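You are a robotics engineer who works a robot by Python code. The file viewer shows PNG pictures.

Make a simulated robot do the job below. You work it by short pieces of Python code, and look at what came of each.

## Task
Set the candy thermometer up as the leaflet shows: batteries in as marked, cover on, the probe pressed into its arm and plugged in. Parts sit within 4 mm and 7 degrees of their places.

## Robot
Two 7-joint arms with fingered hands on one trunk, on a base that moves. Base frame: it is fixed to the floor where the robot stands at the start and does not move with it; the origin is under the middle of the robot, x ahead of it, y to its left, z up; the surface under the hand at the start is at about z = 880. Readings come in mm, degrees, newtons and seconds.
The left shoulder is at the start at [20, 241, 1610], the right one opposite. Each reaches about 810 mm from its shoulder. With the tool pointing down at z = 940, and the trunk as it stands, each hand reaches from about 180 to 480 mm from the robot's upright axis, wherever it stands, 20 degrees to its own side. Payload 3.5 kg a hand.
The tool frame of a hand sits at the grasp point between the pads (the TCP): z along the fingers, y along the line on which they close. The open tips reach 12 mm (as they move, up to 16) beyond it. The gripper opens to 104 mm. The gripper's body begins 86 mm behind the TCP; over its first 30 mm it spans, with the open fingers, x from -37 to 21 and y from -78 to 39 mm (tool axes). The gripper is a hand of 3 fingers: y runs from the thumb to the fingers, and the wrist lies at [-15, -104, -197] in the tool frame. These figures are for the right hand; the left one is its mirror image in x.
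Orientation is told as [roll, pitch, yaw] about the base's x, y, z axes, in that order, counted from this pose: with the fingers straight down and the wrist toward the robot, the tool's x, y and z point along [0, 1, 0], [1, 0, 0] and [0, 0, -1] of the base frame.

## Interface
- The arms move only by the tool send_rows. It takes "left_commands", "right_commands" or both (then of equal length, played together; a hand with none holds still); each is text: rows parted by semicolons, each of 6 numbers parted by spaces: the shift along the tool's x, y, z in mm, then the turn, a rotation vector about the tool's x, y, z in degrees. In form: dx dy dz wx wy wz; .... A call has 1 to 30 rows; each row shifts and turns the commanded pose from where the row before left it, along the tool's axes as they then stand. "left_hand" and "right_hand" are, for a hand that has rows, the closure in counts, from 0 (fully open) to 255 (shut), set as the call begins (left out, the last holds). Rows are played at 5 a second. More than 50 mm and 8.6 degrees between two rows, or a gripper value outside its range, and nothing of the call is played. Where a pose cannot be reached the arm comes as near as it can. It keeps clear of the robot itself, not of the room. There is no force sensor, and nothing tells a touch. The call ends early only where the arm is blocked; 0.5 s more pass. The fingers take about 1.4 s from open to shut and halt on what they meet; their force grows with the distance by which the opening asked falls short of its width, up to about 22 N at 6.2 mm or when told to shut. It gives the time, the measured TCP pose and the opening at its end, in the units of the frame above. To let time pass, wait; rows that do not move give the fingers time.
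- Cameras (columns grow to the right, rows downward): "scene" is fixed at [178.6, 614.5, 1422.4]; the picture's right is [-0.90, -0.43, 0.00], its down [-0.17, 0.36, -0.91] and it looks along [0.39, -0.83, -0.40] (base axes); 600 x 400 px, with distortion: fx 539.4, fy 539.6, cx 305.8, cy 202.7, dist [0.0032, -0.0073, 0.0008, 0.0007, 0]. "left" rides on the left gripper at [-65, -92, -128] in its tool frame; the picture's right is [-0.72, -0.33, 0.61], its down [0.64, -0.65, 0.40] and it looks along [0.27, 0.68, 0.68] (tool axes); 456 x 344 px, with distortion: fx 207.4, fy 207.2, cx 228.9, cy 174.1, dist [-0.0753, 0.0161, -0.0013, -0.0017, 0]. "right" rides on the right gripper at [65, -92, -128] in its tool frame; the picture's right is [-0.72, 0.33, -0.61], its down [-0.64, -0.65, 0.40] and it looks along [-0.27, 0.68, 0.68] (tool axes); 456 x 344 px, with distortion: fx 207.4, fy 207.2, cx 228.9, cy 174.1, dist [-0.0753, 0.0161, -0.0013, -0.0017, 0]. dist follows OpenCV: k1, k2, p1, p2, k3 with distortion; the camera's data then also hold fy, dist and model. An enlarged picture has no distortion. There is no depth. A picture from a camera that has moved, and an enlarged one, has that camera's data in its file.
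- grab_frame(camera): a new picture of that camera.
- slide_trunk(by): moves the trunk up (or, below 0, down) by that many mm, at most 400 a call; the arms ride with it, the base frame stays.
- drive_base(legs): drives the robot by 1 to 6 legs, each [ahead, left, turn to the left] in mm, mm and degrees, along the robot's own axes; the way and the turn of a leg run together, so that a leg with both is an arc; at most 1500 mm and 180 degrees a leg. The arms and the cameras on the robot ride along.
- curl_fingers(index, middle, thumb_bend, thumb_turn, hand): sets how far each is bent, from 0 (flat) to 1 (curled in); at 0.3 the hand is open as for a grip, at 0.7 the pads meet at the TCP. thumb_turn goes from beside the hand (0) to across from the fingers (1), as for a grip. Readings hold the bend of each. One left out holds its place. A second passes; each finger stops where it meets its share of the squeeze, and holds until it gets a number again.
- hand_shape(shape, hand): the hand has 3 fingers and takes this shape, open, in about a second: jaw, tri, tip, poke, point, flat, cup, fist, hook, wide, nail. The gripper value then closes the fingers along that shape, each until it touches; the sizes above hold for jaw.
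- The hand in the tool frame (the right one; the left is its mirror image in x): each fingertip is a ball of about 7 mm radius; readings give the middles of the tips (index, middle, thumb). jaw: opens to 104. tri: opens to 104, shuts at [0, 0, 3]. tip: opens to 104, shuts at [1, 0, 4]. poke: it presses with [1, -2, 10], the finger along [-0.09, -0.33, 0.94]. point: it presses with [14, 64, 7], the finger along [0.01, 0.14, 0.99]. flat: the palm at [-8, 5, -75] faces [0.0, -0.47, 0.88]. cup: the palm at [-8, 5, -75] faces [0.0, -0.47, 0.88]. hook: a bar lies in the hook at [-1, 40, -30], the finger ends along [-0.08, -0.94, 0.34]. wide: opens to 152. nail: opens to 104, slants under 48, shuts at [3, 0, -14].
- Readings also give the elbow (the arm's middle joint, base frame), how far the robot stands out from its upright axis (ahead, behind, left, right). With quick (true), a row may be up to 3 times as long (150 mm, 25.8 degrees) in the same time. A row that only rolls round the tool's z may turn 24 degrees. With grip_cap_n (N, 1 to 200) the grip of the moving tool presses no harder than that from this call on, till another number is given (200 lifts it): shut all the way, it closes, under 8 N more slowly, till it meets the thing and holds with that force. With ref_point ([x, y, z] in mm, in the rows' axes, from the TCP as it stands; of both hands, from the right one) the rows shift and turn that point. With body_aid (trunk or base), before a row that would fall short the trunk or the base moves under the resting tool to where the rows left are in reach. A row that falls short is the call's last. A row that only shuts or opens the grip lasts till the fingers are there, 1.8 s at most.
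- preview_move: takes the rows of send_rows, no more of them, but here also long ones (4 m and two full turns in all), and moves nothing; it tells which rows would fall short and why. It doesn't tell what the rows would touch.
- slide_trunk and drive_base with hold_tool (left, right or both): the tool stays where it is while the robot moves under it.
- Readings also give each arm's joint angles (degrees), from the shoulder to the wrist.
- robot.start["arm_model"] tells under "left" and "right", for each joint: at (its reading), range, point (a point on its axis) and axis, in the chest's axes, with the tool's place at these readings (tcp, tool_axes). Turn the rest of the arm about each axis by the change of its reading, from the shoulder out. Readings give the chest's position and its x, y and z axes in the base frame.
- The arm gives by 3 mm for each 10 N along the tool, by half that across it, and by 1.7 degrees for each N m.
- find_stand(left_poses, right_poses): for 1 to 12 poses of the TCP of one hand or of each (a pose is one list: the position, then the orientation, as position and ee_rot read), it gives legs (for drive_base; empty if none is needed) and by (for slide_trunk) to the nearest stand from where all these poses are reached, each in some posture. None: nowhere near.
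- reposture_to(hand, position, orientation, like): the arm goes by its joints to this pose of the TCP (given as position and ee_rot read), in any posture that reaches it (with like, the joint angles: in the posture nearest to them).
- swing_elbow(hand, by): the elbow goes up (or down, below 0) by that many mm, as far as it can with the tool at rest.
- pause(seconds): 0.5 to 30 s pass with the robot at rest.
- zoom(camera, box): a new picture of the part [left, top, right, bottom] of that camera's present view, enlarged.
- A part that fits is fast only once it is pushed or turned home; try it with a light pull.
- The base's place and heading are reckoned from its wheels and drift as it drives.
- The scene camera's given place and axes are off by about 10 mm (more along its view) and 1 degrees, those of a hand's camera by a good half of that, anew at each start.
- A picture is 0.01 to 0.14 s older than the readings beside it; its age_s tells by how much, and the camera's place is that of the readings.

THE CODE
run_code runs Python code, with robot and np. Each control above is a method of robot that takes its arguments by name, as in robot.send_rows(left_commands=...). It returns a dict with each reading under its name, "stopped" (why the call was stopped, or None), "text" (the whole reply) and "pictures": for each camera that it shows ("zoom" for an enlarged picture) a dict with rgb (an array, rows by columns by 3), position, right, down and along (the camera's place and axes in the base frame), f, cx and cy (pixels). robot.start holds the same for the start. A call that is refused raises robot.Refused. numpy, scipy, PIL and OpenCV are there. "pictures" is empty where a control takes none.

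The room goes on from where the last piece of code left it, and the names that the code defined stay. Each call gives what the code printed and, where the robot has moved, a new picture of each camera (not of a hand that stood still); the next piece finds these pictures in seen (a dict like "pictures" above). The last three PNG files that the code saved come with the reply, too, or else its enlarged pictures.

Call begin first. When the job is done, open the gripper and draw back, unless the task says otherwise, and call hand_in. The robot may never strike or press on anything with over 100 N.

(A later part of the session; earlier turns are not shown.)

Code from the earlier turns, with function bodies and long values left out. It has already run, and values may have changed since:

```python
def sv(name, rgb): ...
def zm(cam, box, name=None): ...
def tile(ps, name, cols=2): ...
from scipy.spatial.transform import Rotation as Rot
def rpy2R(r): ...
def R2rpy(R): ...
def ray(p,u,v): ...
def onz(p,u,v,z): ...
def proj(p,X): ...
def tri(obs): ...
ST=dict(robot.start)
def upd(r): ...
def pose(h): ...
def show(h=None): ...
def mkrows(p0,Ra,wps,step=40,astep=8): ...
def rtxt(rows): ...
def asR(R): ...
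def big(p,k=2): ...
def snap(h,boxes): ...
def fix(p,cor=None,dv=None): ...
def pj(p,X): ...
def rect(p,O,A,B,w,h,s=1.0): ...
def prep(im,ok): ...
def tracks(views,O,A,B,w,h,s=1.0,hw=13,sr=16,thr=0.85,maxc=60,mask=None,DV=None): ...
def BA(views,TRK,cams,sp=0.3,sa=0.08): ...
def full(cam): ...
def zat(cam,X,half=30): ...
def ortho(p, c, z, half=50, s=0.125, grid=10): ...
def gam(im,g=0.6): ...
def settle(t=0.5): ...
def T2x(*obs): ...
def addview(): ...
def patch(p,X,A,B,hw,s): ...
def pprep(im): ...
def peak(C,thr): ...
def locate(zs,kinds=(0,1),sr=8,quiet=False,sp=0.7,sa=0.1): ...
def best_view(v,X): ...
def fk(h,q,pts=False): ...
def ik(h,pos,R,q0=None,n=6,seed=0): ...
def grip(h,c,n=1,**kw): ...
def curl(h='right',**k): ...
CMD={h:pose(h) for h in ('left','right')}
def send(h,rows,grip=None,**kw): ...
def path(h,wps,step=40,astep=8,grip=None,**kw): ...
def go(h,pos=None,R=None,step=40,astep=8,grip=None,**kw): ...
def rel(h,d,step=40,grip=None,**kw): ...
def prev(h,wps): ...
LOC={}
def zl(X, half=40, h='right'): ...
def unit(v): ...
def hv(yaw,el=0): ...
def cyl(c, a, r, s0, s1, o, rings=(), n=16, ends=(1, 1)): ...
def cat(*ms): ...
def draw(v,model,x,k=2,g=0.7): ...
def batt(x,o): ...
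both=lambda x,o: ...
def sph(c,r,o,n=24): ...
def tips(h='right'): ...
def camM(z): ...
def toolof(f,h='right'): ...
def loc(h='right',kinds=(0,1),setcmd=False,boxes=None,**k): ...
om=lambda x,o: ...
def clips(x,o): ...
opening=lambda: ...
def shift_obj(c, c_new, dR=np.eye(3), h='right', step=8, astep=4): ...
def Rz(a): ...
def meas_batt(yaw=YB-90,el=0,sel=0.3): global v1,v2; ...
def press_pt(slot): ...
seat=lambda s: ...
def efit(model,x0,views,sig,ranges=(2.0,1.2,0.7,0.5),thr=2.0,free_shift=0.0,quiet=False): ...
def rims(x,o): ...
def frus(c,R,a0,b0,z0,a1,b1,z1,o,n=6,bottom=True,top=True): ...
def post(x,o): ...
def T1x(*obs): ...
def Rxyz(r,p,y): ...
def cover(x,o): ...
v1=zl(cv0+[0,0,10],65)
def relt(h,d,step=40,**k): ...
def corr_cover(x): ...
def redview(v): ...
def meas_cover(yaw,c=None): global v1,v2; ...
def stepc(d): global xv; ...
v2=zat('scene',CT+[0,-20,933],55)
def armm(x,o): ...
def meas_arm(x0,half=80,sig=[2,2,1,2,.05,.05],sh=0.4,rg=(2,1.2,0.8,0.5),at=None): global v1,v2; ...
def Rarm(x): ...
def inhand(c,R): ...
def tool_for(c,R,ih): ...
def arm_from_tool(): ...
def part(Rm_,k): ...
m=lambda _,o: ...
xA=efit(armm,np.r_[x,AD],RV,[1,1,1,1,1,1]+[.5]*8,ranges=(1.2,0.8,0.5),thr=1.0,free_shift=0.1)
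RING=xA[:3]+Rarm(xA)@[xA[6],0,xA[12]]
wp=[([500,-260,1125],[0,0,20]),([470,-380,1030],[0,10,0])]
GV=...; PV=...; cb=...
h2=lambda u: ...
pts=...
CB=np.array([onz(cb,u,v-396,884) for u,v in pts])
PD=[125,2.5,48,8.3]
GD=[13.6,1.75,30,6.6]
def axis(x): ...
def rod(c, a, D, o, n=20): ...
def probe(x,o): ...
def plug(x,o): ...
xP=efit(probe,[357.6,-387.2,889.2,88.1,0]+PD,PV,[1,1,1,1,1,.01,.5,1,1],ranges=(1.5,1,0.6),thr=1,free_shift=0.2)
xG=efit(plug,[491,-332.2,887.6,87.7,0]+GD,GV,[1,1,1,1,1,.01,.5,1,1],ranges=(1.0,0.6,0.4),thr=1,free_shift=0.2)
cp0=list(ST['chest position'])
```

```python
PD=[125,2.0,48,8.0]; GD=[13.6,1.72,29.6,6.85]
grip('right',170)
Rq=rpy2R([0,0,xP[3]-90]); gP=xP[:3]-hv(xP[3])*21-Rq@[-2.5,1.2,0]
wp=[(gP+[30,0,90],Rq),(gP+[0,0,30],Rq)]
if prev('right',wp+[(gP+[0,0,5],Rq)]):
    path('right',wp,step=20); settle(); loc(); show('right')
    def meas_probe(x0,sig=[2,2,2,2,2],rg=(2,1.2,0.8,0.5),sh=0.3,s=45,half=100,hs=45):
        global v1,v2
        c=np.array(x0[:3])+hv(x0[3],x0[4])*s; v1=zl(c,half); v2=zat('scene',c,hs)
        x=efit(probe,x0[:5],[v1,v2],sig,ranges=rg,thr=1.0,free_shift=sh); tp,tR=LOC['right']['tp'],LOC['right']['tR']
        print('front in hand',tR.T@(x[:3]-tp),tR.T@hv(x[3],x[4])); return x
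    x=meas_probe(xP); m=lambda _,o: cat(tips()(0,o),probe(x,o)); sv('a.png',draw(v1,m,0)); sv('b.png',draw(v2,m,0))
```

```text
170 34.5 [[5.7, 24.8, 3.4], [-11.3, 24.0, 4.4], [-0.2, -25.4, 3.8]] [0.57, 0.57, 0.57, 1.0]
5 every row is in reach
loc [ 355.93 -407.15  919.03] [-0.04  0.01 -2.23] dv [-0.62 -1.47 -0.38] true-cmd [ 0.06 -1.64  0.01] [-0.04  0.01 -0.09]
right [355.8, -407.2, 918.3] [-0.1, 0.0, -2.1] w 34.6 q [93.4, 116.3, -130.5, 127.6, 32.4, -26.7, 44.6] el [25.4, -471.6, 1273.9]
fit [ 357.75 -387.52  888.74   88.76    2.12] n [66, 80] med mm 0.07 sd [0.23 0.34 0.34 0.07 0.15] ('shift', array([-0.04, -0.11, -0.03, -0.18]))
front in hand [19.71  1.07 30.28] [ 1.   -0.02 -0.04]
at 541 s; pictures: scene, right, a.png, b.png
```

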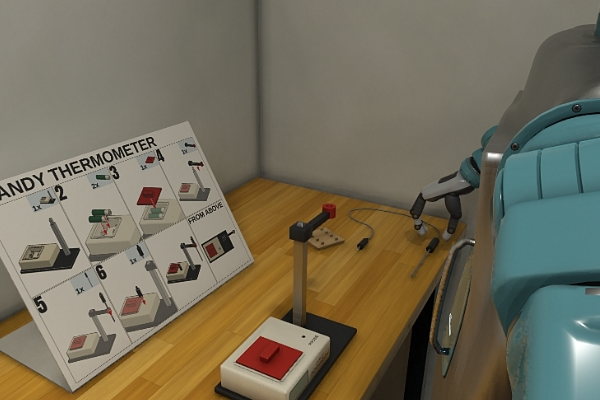

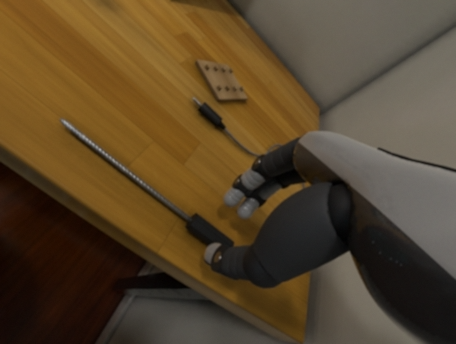

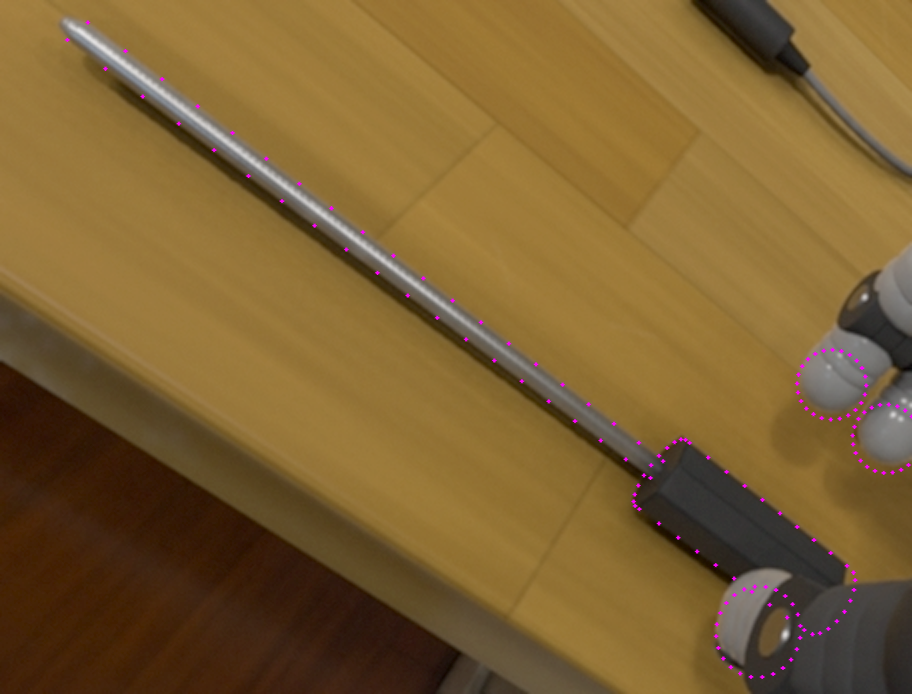

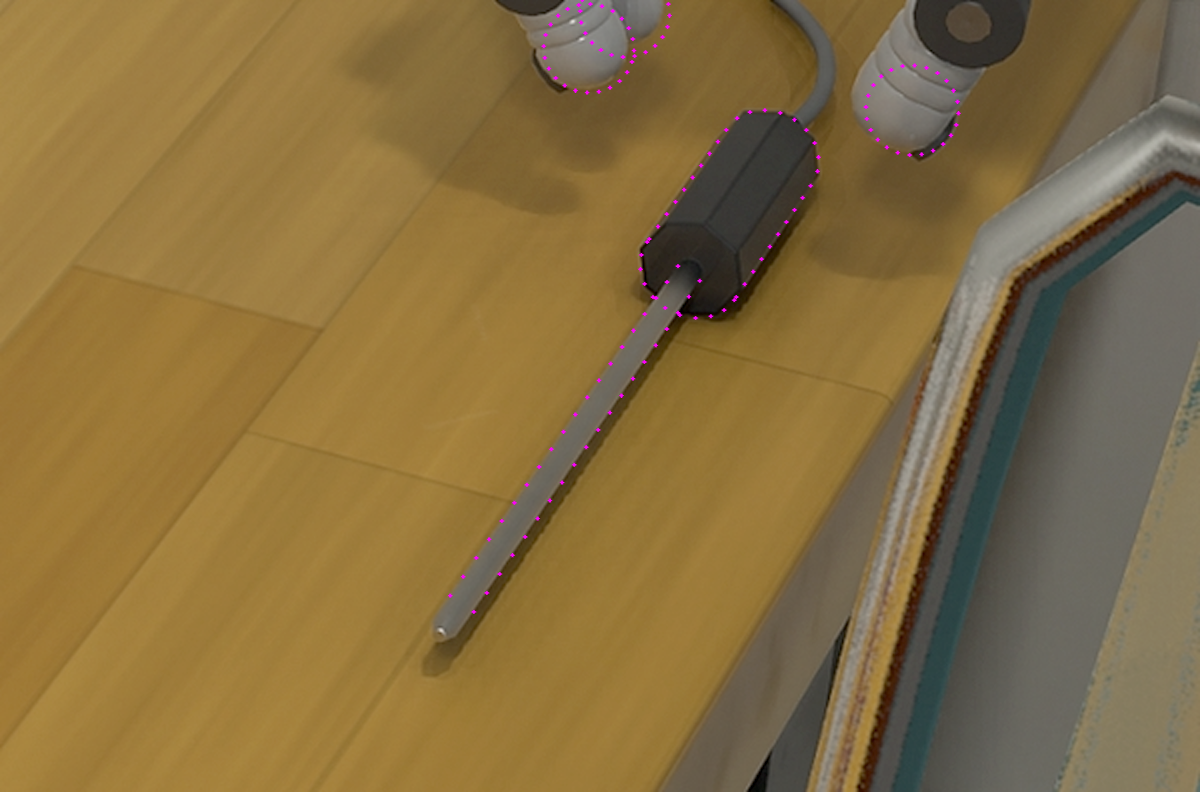

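```python
relt('right',[0.5,0,20],step=7); relt('right',[0,0,5.5],step=2); settle(); loc()
grip('right',255,grip_cap_n=18); settle(); print(ST['right_gripper_width'],ST['right_fingertips'])
rel('right',[0,0,12],step=4); rel('right',[25,0,35],step=10); settle(); loc(); print(ST['right_gripper_width'],ST['right_fingertips'])
tp,tR=LOC['right']['tp'],LOC['right']['tR']
x=meas_probe(np.r_[tp+tR@[19.3,1.0,4.7],88,-2],rg=(4,3,2,1.2,0.8,0.5),sig=[2,2,2,4,4])
sv('a.png',draw(v1,probe,x)); sv('b.png',draw(v2,probe,x))
```

```text
loc [ 355.05 -406.26  894.91] [-0.06  0.08 -2.24] dv [ 0.37 -0.31  0.16] true-cmd [-0.83 -1.25  1.39] [-0.06  0.08 -0.1 ]
255 12.5 [[5.8, 13.3, 3.1], [-11.4, 11.9, 4.0], [0.6, -12.9, 2.8]] [0.66, 0.66, 0.65, 1.0]
10.4 [[5.6, 12.3, 3.5], [-11.4, 11.9, 4.0], [0.6, -12.9, 2.8]]
loc [ 380.53 -405.58  939.74] [-0.07  0.01 -2.28] dv [-0.44 -1.05  0.19] true-cmd [-0.35 -0.57 -0.78] [-0.07  0.02 -0.14]
10.2 [[5.6, 12.3, 3.5], [-11.4, 11.9, 4.0], [0.6, -12.9, 2.8]]
fit [ 383.12 -387.    933.53   88.44    2.63] n [60, 53] med mm 0.18 sd [0.24 0.34 0.31 0.12 0.2 ] ('shift', array([ 0.02, -0.12,  0.25,  0.11]))
front in hand [18.67  1.85  6.2 ] [ 1.   -0.01 -0.05]
at 549 s; pictures: scene, right, a.png, b.png
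```

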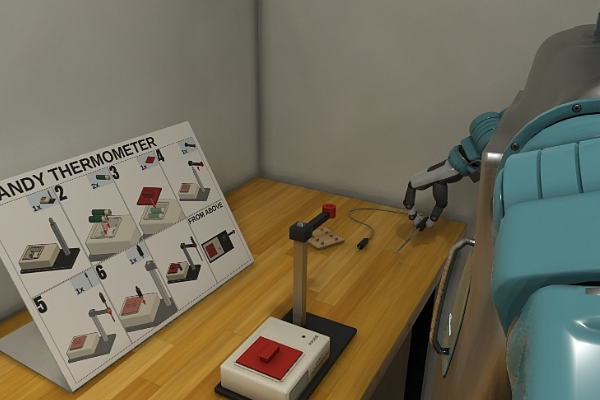

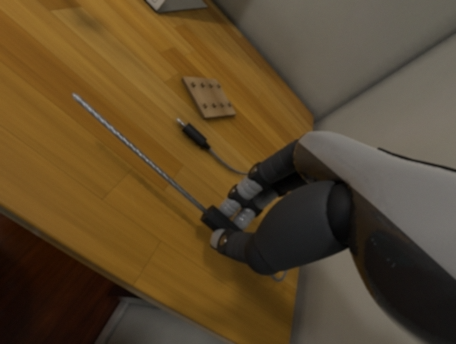

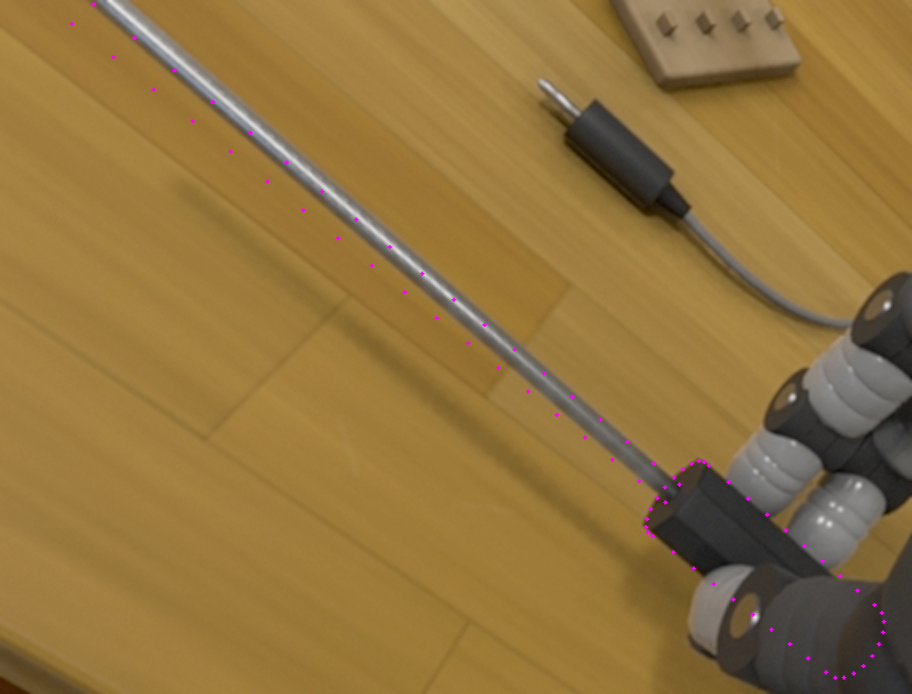

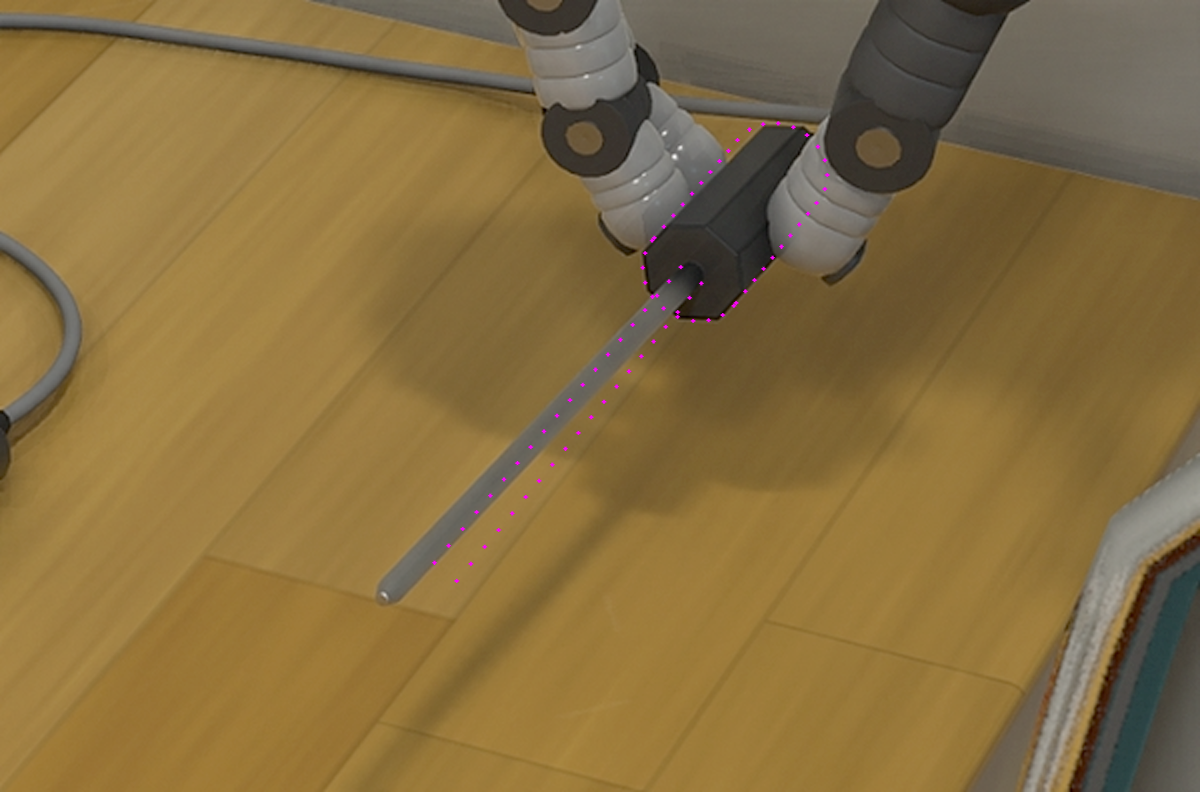

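```python
wp=[([420,-390,990],[0,0,15]),([440,-350,1040],[0,0,85]),([460,-310,1100],[-40,0,125]),([470,-260,1180],[-90,0,140]),([472,-200,1230],[-90,0,140]),([472,-128,1230],[-90,0,140])]
if prev('right',wp):
    path('right',wp[:2],step=15,astep=4); show('right'); a=full('scene')['rgb']
    path('right',wp[2:3],step=15,astep=4); show('right'); b=full('scene')['rgb']; tile([a,b],'a.png')
```

```text
19 every row is in reach
right [440.4, -352.9, 1042.0] [0.1, -0.1, 85.0] w 10.0 q [86.8, 89.0, -92.8, 101.7, 125.1, -71.6, -81.4] el [174.7, -491.2, 1286.4]
right [458.7, -313.4, 1100.9] [-40.0, -0.1, 125.1] w 10.0 q [88.6, 94.0, -89.3, 105.6, 141.1, -73.5, -137.4] el [148.4, -489.3, 1284.6]
at 559 s; pictures: scene, right, a.png
```

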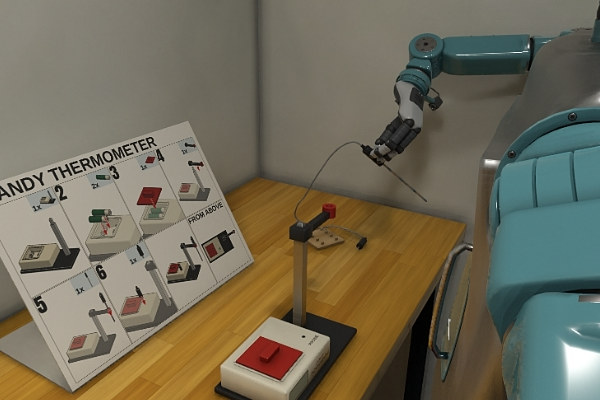

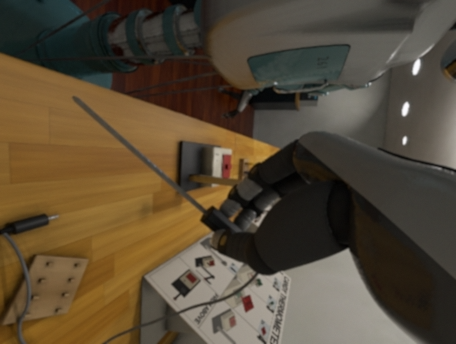

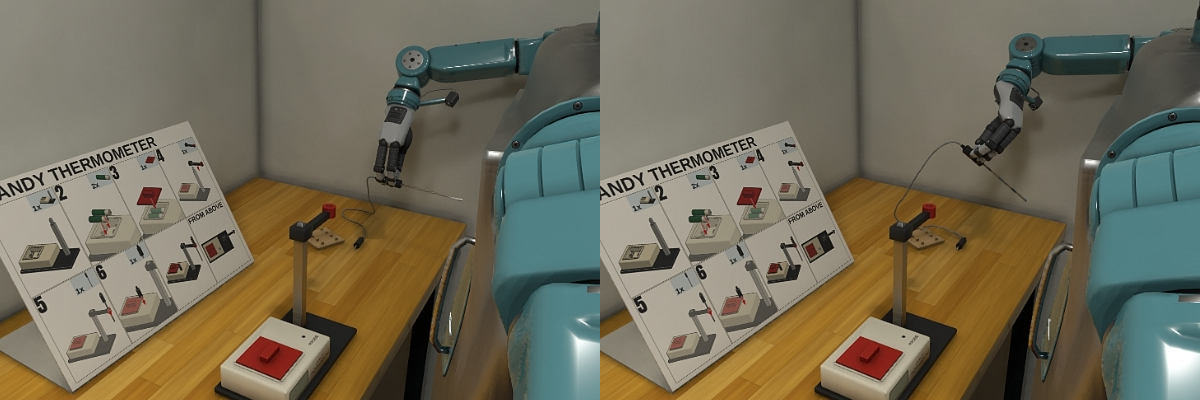

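```python
p,R=CMD['right']; r=robot.preview_move(right_commands=rtxt(mkrows(p,R,[(a,asR(b)) for a,b in wp[3:]+[([472,-128,1085],[-90,0,140])]],30,6))); print(r['text'])
for ph in (40,50,60,70):
    for z in (1230,1087):
        o=ik('right',np.array([474,-125,z]),[-90,0,ph+90],q0=[88,90,-89,110,160,-60,-165],n=1)[0]; print(ph,z,o[0],o[2],fk('right',o[2],True)[2][3].round())
z=zat('scene',[540,-350,930],70); sv('a.png',gam(big(z)))
```

```text
right hand would fall short: row 8, 9, 12, 13, 14, 15, 17, 18, 19, 20 (row 8: joint 3, 5, 7 at its end (1 is at the shoulder); short by 9.0 mm and 5.0 degrees; another posture of the arm reaches the last pose; with body_aid the robot looks for a place from which the rows are in reach)
right fingertips at the last pose, as now bent (base frame): [[466.0, -119.0, 1080.0], [467.0, -120.0, 1097.0], [485.0, -136.0, 1086.0]]
40 1230 0.0 [  12.   31.   19.  132.  114.  -75. -125.] [ 202. -353. 1038.]
40 1087 0.0 [  -4.   21.   16.  120.  110.  -81. -154.] [ 128. -306. 1006.]
50 1230 0.0 [  18.   31.   15.  123.  122.  -83. -130.] [ 228. -352. 1045.]
50 1087 0.0 [   3.   25.   13.  112.  116.  -89. -156.] [ 163. -323. 1015.]
60 1230 0.0 [  25.   32.   10.  114.  128.  -90. -134.] [ 257. -354. 1060.]
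60 1087 0.0 [  10.   29.    6.  103.  122.  -96. -159.] [ 195. -339. 1028.]
70 1230 0.0 [  32.   33.    3.  105.  134.  -97. -138.] [ 283. -355. 1077.]
70 1087 0.0 [  18.   32.   -2.   94.  127. -102. -163.] [ 229. -349. 1044.]
at 559 s; pictures: scene, a.png
```

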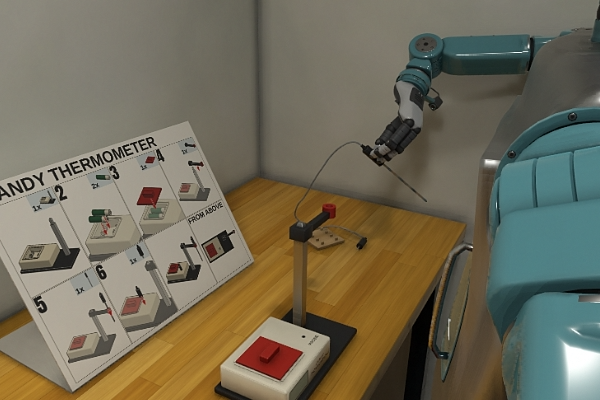

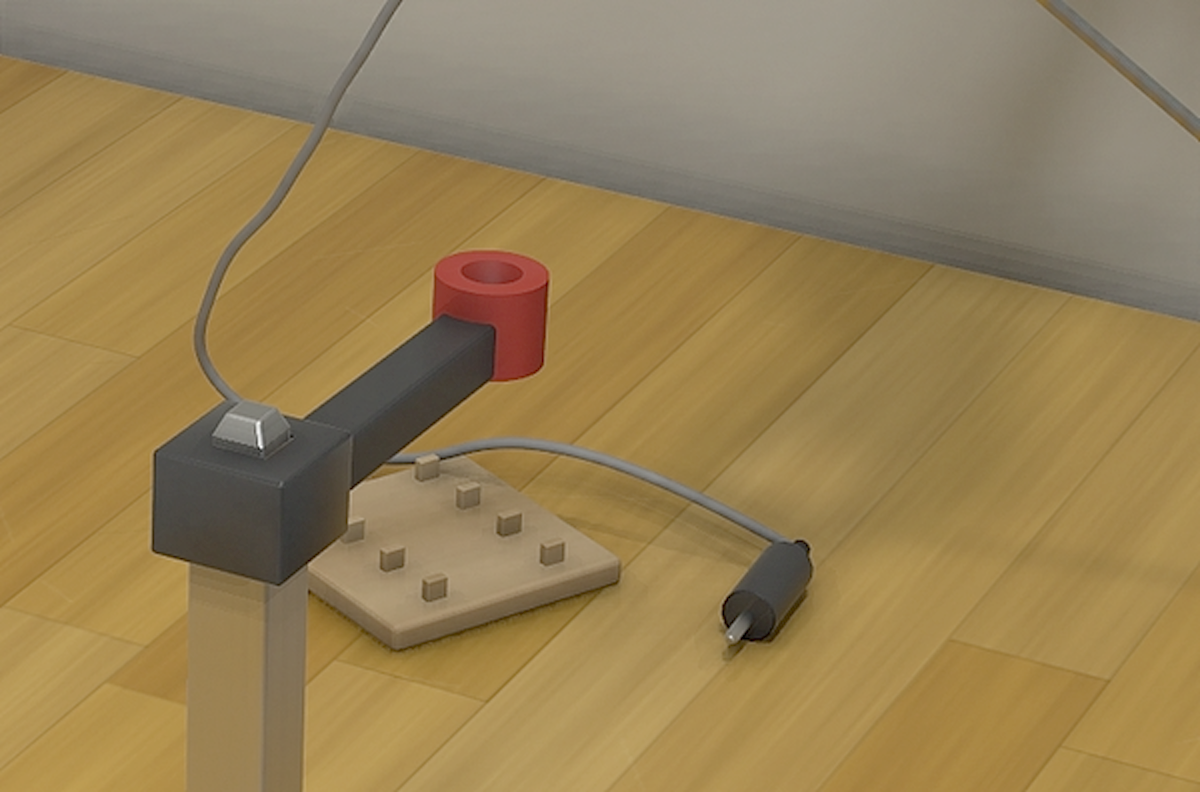

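```python
r=upd(robot.swing_elbow(hand='right',by=-170)); show('right'); print([l for l in r['text'].split('\n') if 'reach' in l or 'elbow' in l])
p,R=CMD['right']; r=robot.preview_move(right_commands=rtxt(mkrows(p,R,[(a,asR(b)) for a,b in wp[3:]+[([472,-128,1085],[-90,0,140])]],30,6))); print(r['text'])
```

```text
right [460.6, -313.5, 1102.1] [-40.0, 0.0, 125.1] w 10.0 q [135.3, 95.6, -131.8, 105.7, 137.2, -76.6, -133.4] el [147.2, -490.8, 1264.1]
['left_elbow: [105.0, 569.4, 1174.2]', 'right_elbow: [147.2, -490.8, 1264.1]', 'right hand out of reach, approached as far as the arm can: row 1']
right hand would fall short: row 8, 9, 12, 13, 14, 15, 17, 18, 19, 20 (row 8: joint 3, 5, 7 at its end (1 is at the shoulder); short by 10.0 mm and 6.0 degrees; another posture of the arm reaches the last pose; with body_aid the robot looks for a place from which the rows are in reach)
right fingertips at the last pose, as now bent (base frame): [[466.0, -119.0, 1080.0], [467.0, -120.0, 1097.0], [485.0, -136.0, 1086.0]]
at 562 s; pictures: scene
```

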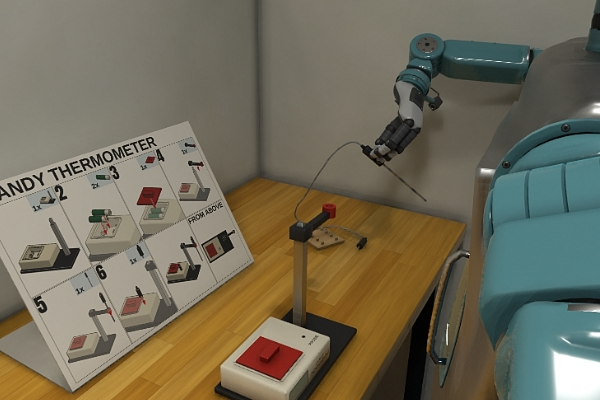

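```python
r=upd(robot.swing_elbow(hand='right',by=22)); show('right'); print(ST['chest position'])
w=[([530,-300,1125],[-40,0,125])]
if prev('right',w):
    path('right',w,step=12); show('right'); print(ST['chest position'])
```

```text
right [461.2, -312.9, 1100.8] [-39.8, -0.1, 124.9] w 9.9 q [121.0, 94.7, -119.3, 105.7, 138.6, -75.2, -134.9] el [147.3, -491.2, 1272.6]
[121.1, 49.6, 1285.1]
2 every row is in reach
right [531.7, -302.1, 1126.1] [-39.8, -0.1, 125.0] w 9.9 q [117.6, 79.4, -117.7, 92.2, 146.0, -73.6, -137.2] el [219.2, -483.1, 1307.0]
[119.0, 49.3, 1288.8]
at 566 s; pictures: scene, right
```

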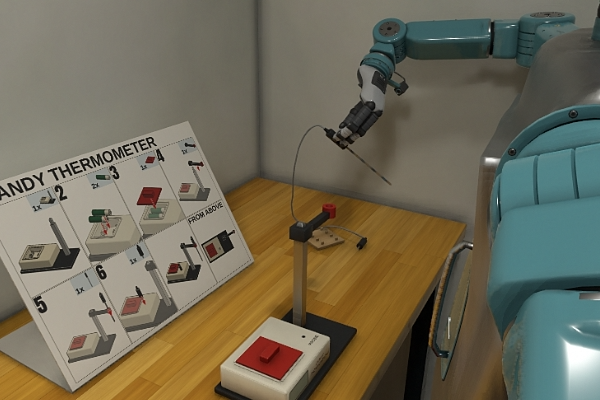

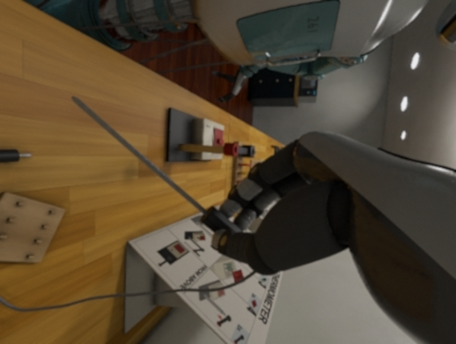

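```python
r=upd(robot.swing_elbow(hand='right',by=-170)); show('right'); print([l for l in r['text'].split('\n') if 'reach' in l])
wp2=[([520,-280,1170],[-70,0,135]),([500,-250,1200],[-90,0,140]),([480,-200,1232],[-90,0,140]),([472,-128,1232],[-90,0,140])]
p,R=CMD['right']; r=robot.preview_move(right_commands=rtxt(mkrows(p,R,[(a,asR(b)) for a,b in wp2+[([472,-128,1085],[-90,0,140])]],30,6))); print(r['text'])
```

```text
right [531.7, -302.0, 1125.8] [-40.0, -0.1, 124.9] w 9.9 q [34.2, 51.4, 4.4, 92.2, 106.7, -107.4, -113.1] el [258.0, -426.6, 1140.9]
[]
every row is in reach
right fingertips at the last pose, as now bent (base frame): [[467.0, -119.0, 1080.0], [467.0, -120.0, 1097.0], [485.0, -136.0, 1086.0]]
at 569 s; pictures: scene
```

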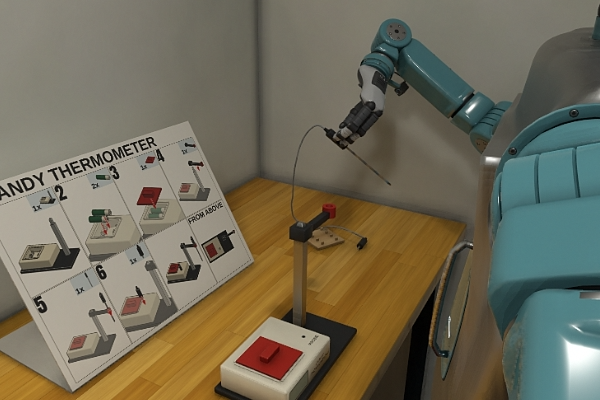

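```python
ims=[]
for w in wp2[:3]:
    r=path('right',[w],step=10,astep=3); show('right'); ims.append(gam(zat('scene',[520,-260,1020],150)['rgb']))
    if r.get('bad'): break
tile(ims,'a.png')
```

```text
right [521.6, -281.8, 1170.8] [-70.0, -0.2, 134.9] w 10.7 q [23.8, 48.9, 16.1, 93.0, 123.3, -101.3, -135.6] el [230.4, -422.3, 1114.3]
right [500.3, -252.7, 1200.4] [-89.9, 0.0, 139.9] w 10.8 q [19.9, 38.7, 23.6, 97.0, 130.6, -100.9, -143.8] el [226.3, -389.1, 1075.1]
right [480.7, -202.0, 1232.4] [-89.8, 0.0, 139.9] w 11.1 q [18.3, 37.3, 22.9, 111.1, 130.3, -91.8, -135.3] el [221.7, -381.7, 1068.1]
at 578 s; pictures: scene, right, a.png
```

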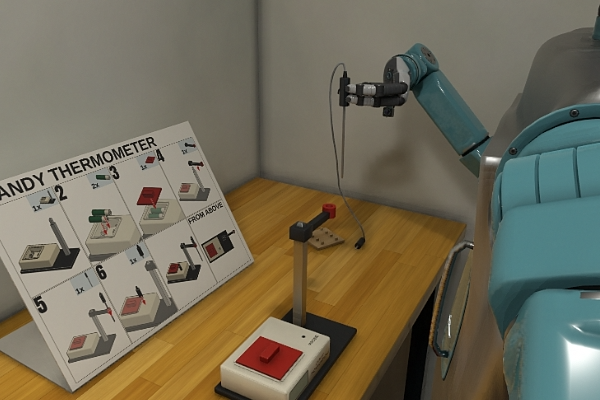

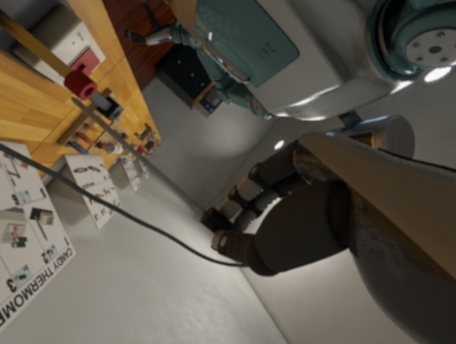

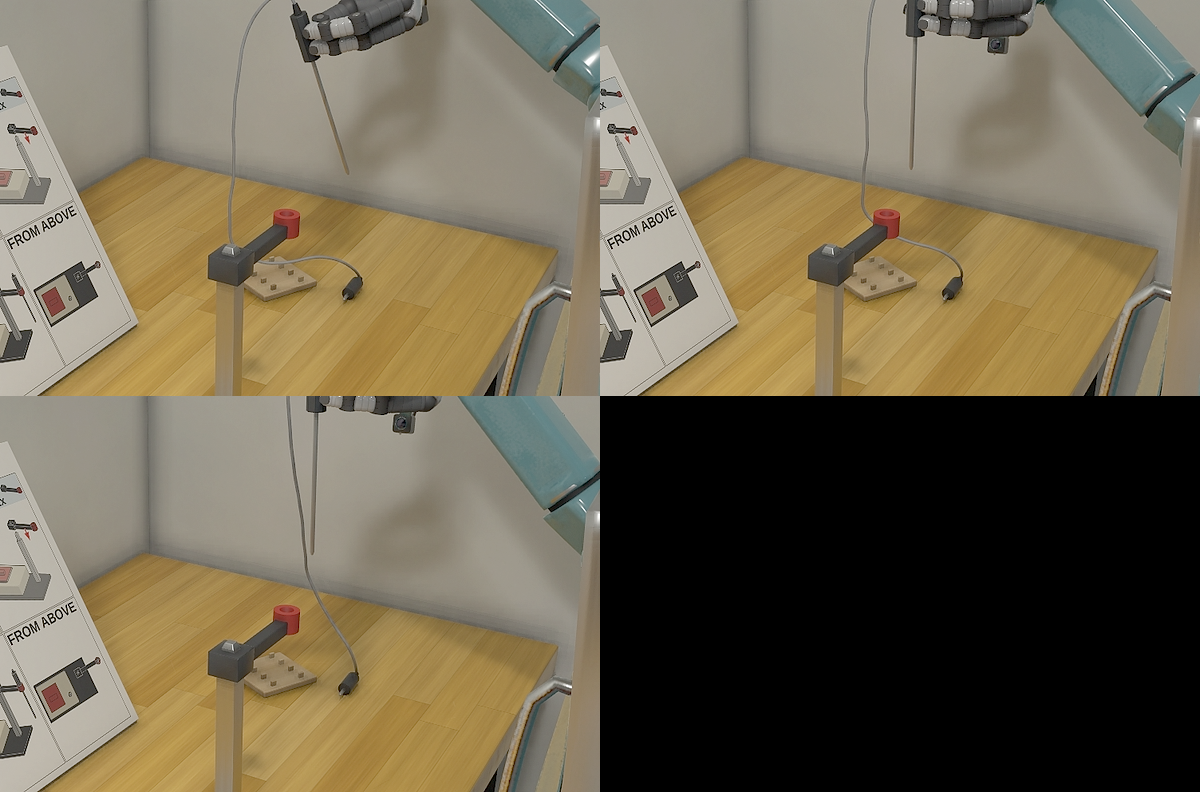

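```python
go('right',[472,-128,1232],None,step=8); settle(1.0); 
BX3=[[0,130,130,230],[0,200,130,300],[0,0,200,150],[0,80,200,230]]
loc(boxes=BX3); show('right'); tp,tR=LOC['right']['tp'],LOC['right']['tR']
tip0=tp+tR@[144,1.5,3]; print(tip0,RING)
v1=zl(tip0+[0,0,35],95); v2=zat('scene',tip0+[0,0,55],85); v3=zl(tip0-[0,0,10],40); v4=zat('scene',tip0-[0,0,10],28)
x0=np.r_[tp+tR@[19,1.5,5],0,-90]
sv('a.png',draw(v1,probe,x0)); sv('b.png',draw(v2,probe,x0)); tile([gam(v3['rgb']),gam(v4['rgb'])],'c.png')
```

```text
loc [ 475.53 -129.27 1234.05] [-89.81   0.01 139.78] dv [0.71 1.89 2.9 ] true-cmd [ 3.53 -1.27  2.05] [-0.15  0.11 -0.22]
right [473.6, -132.2, 1231.8] [-89.9, 0.0, 139.9] w 11.1 q [17.9, 33.1, 15.7, 122.2, 123.4, -82.2, -130.7] el [227.0, -362.4, 1050.5]
[ 476.03 -126.4  1090.04] [ 476.33 -123.71 1066.71]
at 585 s; pictures: scene, right, a.png, b.png, c.png
```

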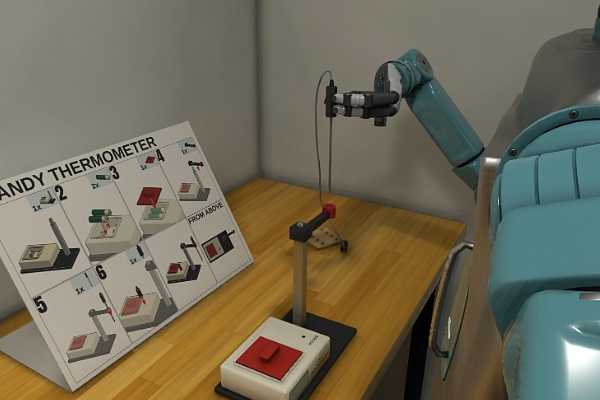

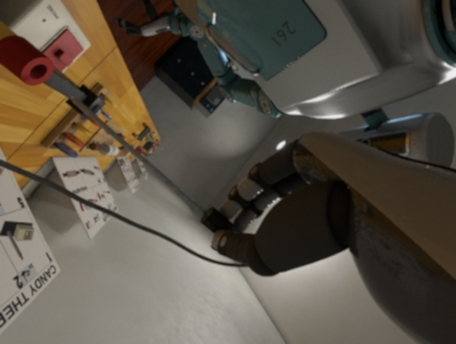

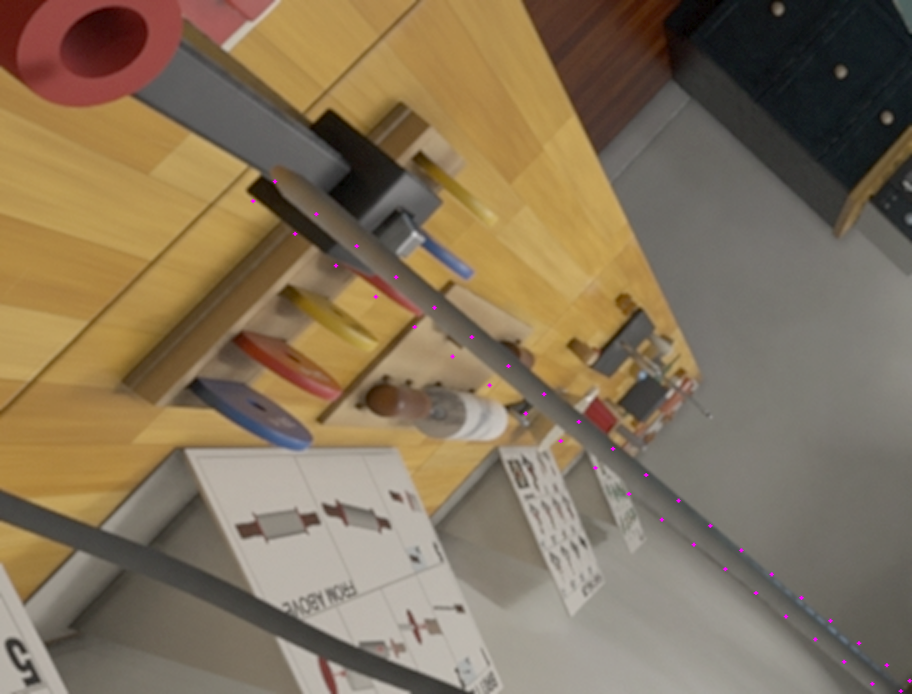

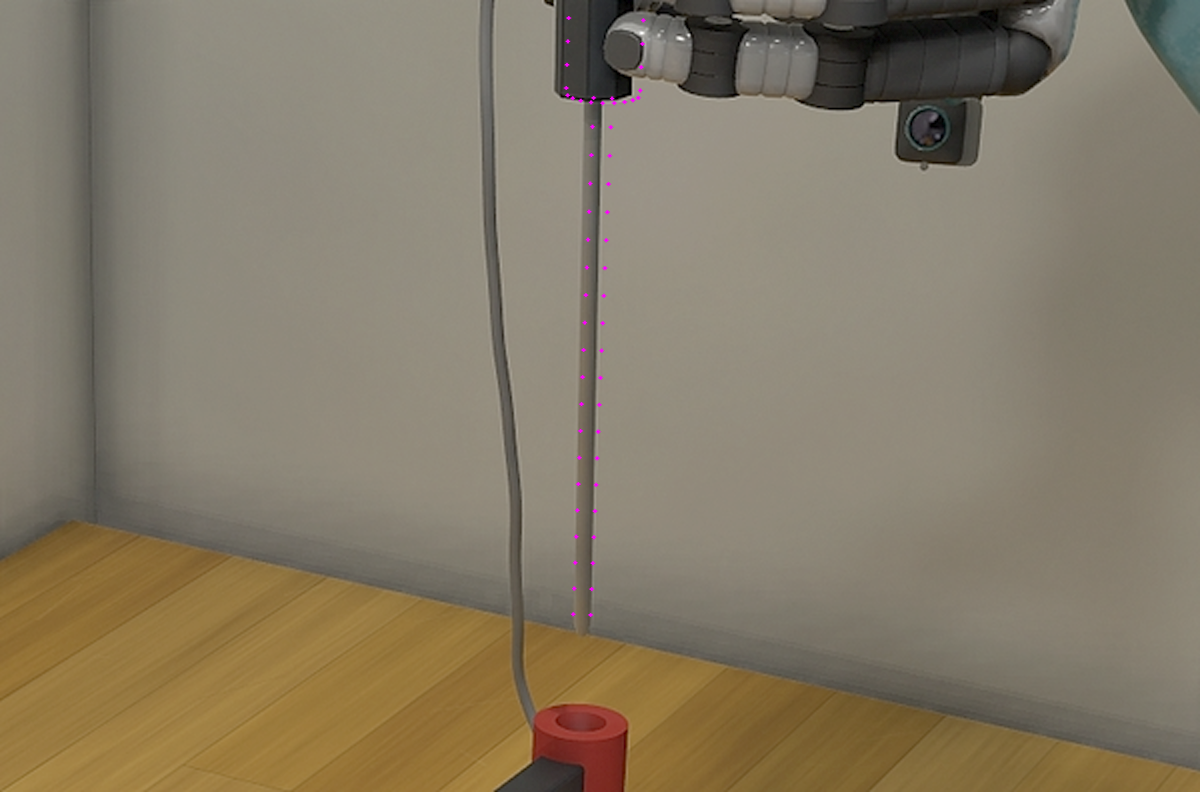

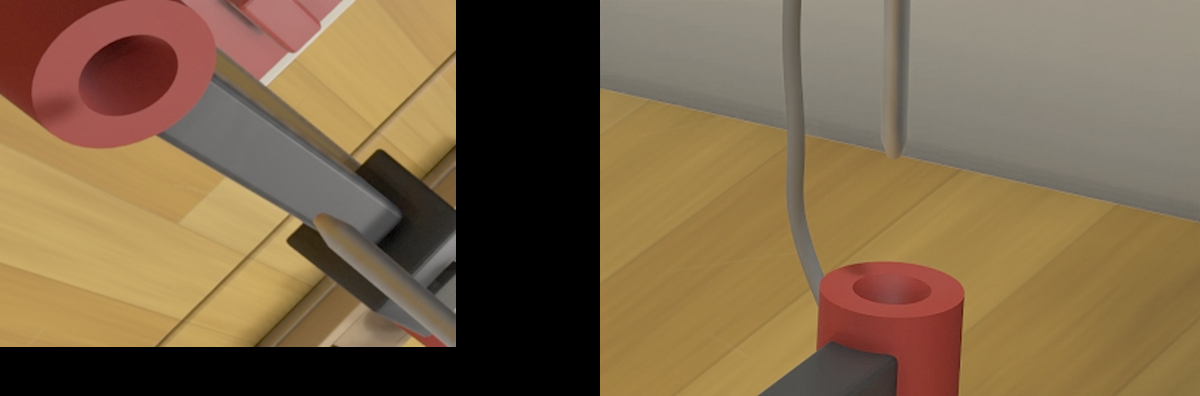

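```python
print('ring',T1x((v3,128.5,75),(v4,292,289)),RING)
print('tip',T1x((v3,316,216),(v4,294,157)))
def probeV(x,o): return rod(np.array(x[:3]),unit([np.tan(np.radians(x[3])),np.tan(np.radians(x[4])),-1]),PD,o)
def ringm(x,o):
    c=np.array(x[:3]); a=Rarm(xA)[:,2]; u=Rarm(xA)[:,0]; v=Rarm(xA)[:,1]; t=np.linspace(0,2*np.pi,24,endpoint=False)[:,None]
    circ=lambda r:(c+r*(np.cos(t)*u+np.sin(t)*v),-np.sin(t)*u+np.cos(t)*v,np.ones(24,bool))
    return cat(circ(11.0),circ(5.95))
v5=zl(tp+tR@[25,0,4],45); v6=zat('scene',tp+tR@[10,0,4],35)
tipP,_=T1x((v3,316,216),(v4,294,157))
fr=tp+tR@[19,1.5,5]+[2,1,0]; d=(tipP-fr)/125
x=efit(probeV,np.r_[fr,np.degrees(d[0]),np.degrees(d[1])],[v1,v2,v3,v4,v5,v6],[3,3,3,2,2],ranges=(2,1.2,0.8,0.5),thr=1.0,free_shift=0.05)
def tipof(x): return x[:3]+125*unit([np.tan(np.radians(x[3])),np.tan(np.radians(x[4])),-1])
print('tip',tipof(x),'front in hand',tR.T@(x[:3]-tp))
tile([draw(v,lambda _,o:cat(probeV(x,o),ringm(RING,o)),0,k=1) for v in (v3,v4,v5,v6)],'a.png')
```

```text
ring (array([ 475.5, -122.4, 1067.1]), [0.14, 0.14]) [ 476.33 -123.71 1066.71]
tip (array([ 475. , -119.9, 1089.9]), [0.12, 0.12])
fit [ 479.19 -122.72 1215.43   -1.95    1.58] n [38, 55, 6, 8, 36, 30] med mm 0.11 sd [0.04 0.12 0.06 0.02 0.08] 
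tip [ 474.93 -119.27 1090.55] front in hand [18.59  1.44  7.43]
at 585 s; pictures: a.png
```

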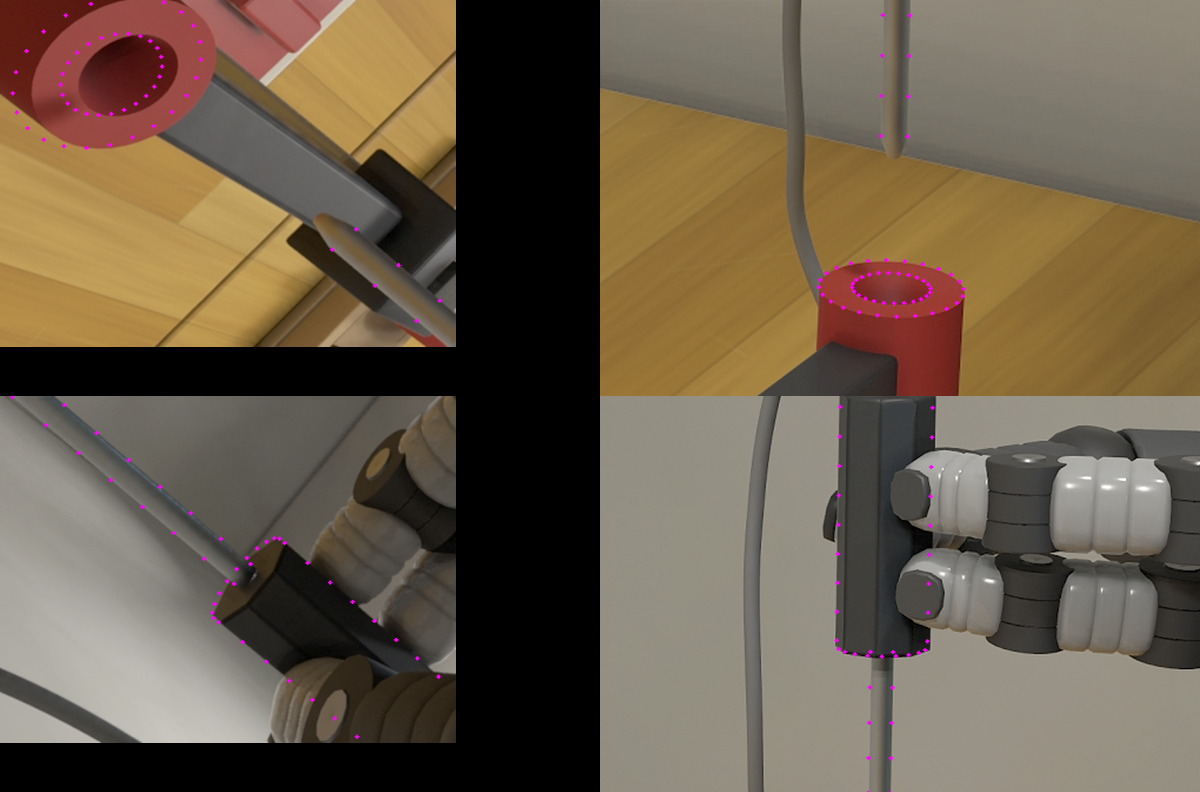

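```python
def relock(model,at,half=45,sig=1.5,rg=(2.5,1.5,0.8,0.5)):
    v=zl(at,half); d=efit(lambda d,o:(lambda m:(m[0]+d,m[1],m[2]))(model(o-d)),[0,0,0],[v],[sig]*3,ranges=rg,thr=1.5,quiet=True)
    L=LOC['right']; L['dv']=L['dv']-np.r_[d,0,0,0]; L['tp']=L['tp']-d; print('   relock',-d,'tool',L['tp'],'true-cmd',L['tp']-CMD['right'][0])
def dirV(x): return unit([np.tan(np.radians(x[3])),np.tan(np.radians(x[4])),-1])
def rotbetween(a,b): c=np.cross(a,b); return Rot.from_rotvec(c/max(np.linalg.norm(c),1e-9)*np.arccos(np.clip(a@b,-1,1))).as_matrix()
PIH=(tR.T@(x[:3]-tp),tR.T@dirV(x))
def meas_up(lock=True):
    global VV,PIH
    loc(boxes=BX3)
    if lock: relock(lambda o:cat(ringm(RING,o),armm(xA,o)),RING+[0,12,0],55)
    tp,tR=LOC['right']['tp'],LOC['right']['tR']; fr=tp+tR@PIH[0]; d=tR@PIH[1]; t=fr+125*d
    VV=[zl(fr+60*d,110),zl(fr+5*d,45),zl(RING+[0,0,5],45),zat('scene',fr+55*d,85),zat('scene',fr-5*d,35),zat('scene',RING+[0,0,0],28)]
    x=efit(probeV,np.r_[fr,np.degrees(d[0]),np.degrees(d[1])],VV,[2,2,2,2,2],ranges=(1.5,1.0,0.7,0.5),thr=1.0,free_shift=0.05)
    PIH=(tR.T@(x[:3]-tp),tR.T@dirV(x)); d=dirV(x); at=x[:3]+d*(RING[2]-x[2])/d[2]
    print('   tip-ring',tipof(x)-RING,'axis at ring top',(at-RING)[:2],'front-ring z',(x[2]-RING[2]).round(2),'in hand',PIH[0]); return x
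def view_up(x,name='a.png'): tile([draw(v,lambda _,o:cat(probeV(x,o),ringm(RING,o)),0,k=1) for v in (VV[2],VV[5],VV[0],VV[3])],name)
x=meas_up()
DT=unit([0.0,0.015,-1])
shift_obj(tipof(x),RING+[0,0,6],rotbetween(dirV(x),DT),step=4,astep=1); settle(); x=meas_up(); view_up(x)
```

```text
loc [ 475.5  -129.37 1233.92] [-89.83   0.01 139.78] dv [0.71 1.81 2.71] true-cmd [ 3.5  -1.37  1.92] [-0.13  0.11 -0.22]
   relock [ 1.01 -0.81 -0.52] tool [ 476.51 -130.19 1233.4 ] true-cmd [ 4.51 -2.19  1.4 ]
fit [ 480.05 -124.58 1214.87   -1.96    1.49] n [67, 37, 5, 58, 29, 4] med mm 0.1 sd [0.03 0.11 0.05 0.02 0.07] 
   tip-ring [-0.55  2.39 23.27] axis at ring top [-1.35  3.  ] front-ring z 148.15 in hand [18.51  0.92  6.62]
loc [ 471.84 -129.85 1218.15] [-90.58   1.5  139.85] dv [-0.1   0.18  2.68] true-cmd [ 4.19 -1.05  3.39] [ 0.12  0.44 -0.11]
   relock [ 0.32 -0.23 -0.46] tool [ 472.15 -130.09 1217.69] true-cmd [ 4.51 -1.29  2.93]
fit [ 476.12 -124.89 1199.36   -0.29    1.05] n [67, 35, 10, 58, 29, 8] med mm 0.08 sd [0.03 0.11 0.05 0.02 0.07] 
   tip-ring [-0.83  1.11  7.67] axis at ring top [-0.87  1.25] front-ring z 132.65 in hand [18.38  0.79  6.34]
at 588 s; pictures: scene, right, a.png
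```

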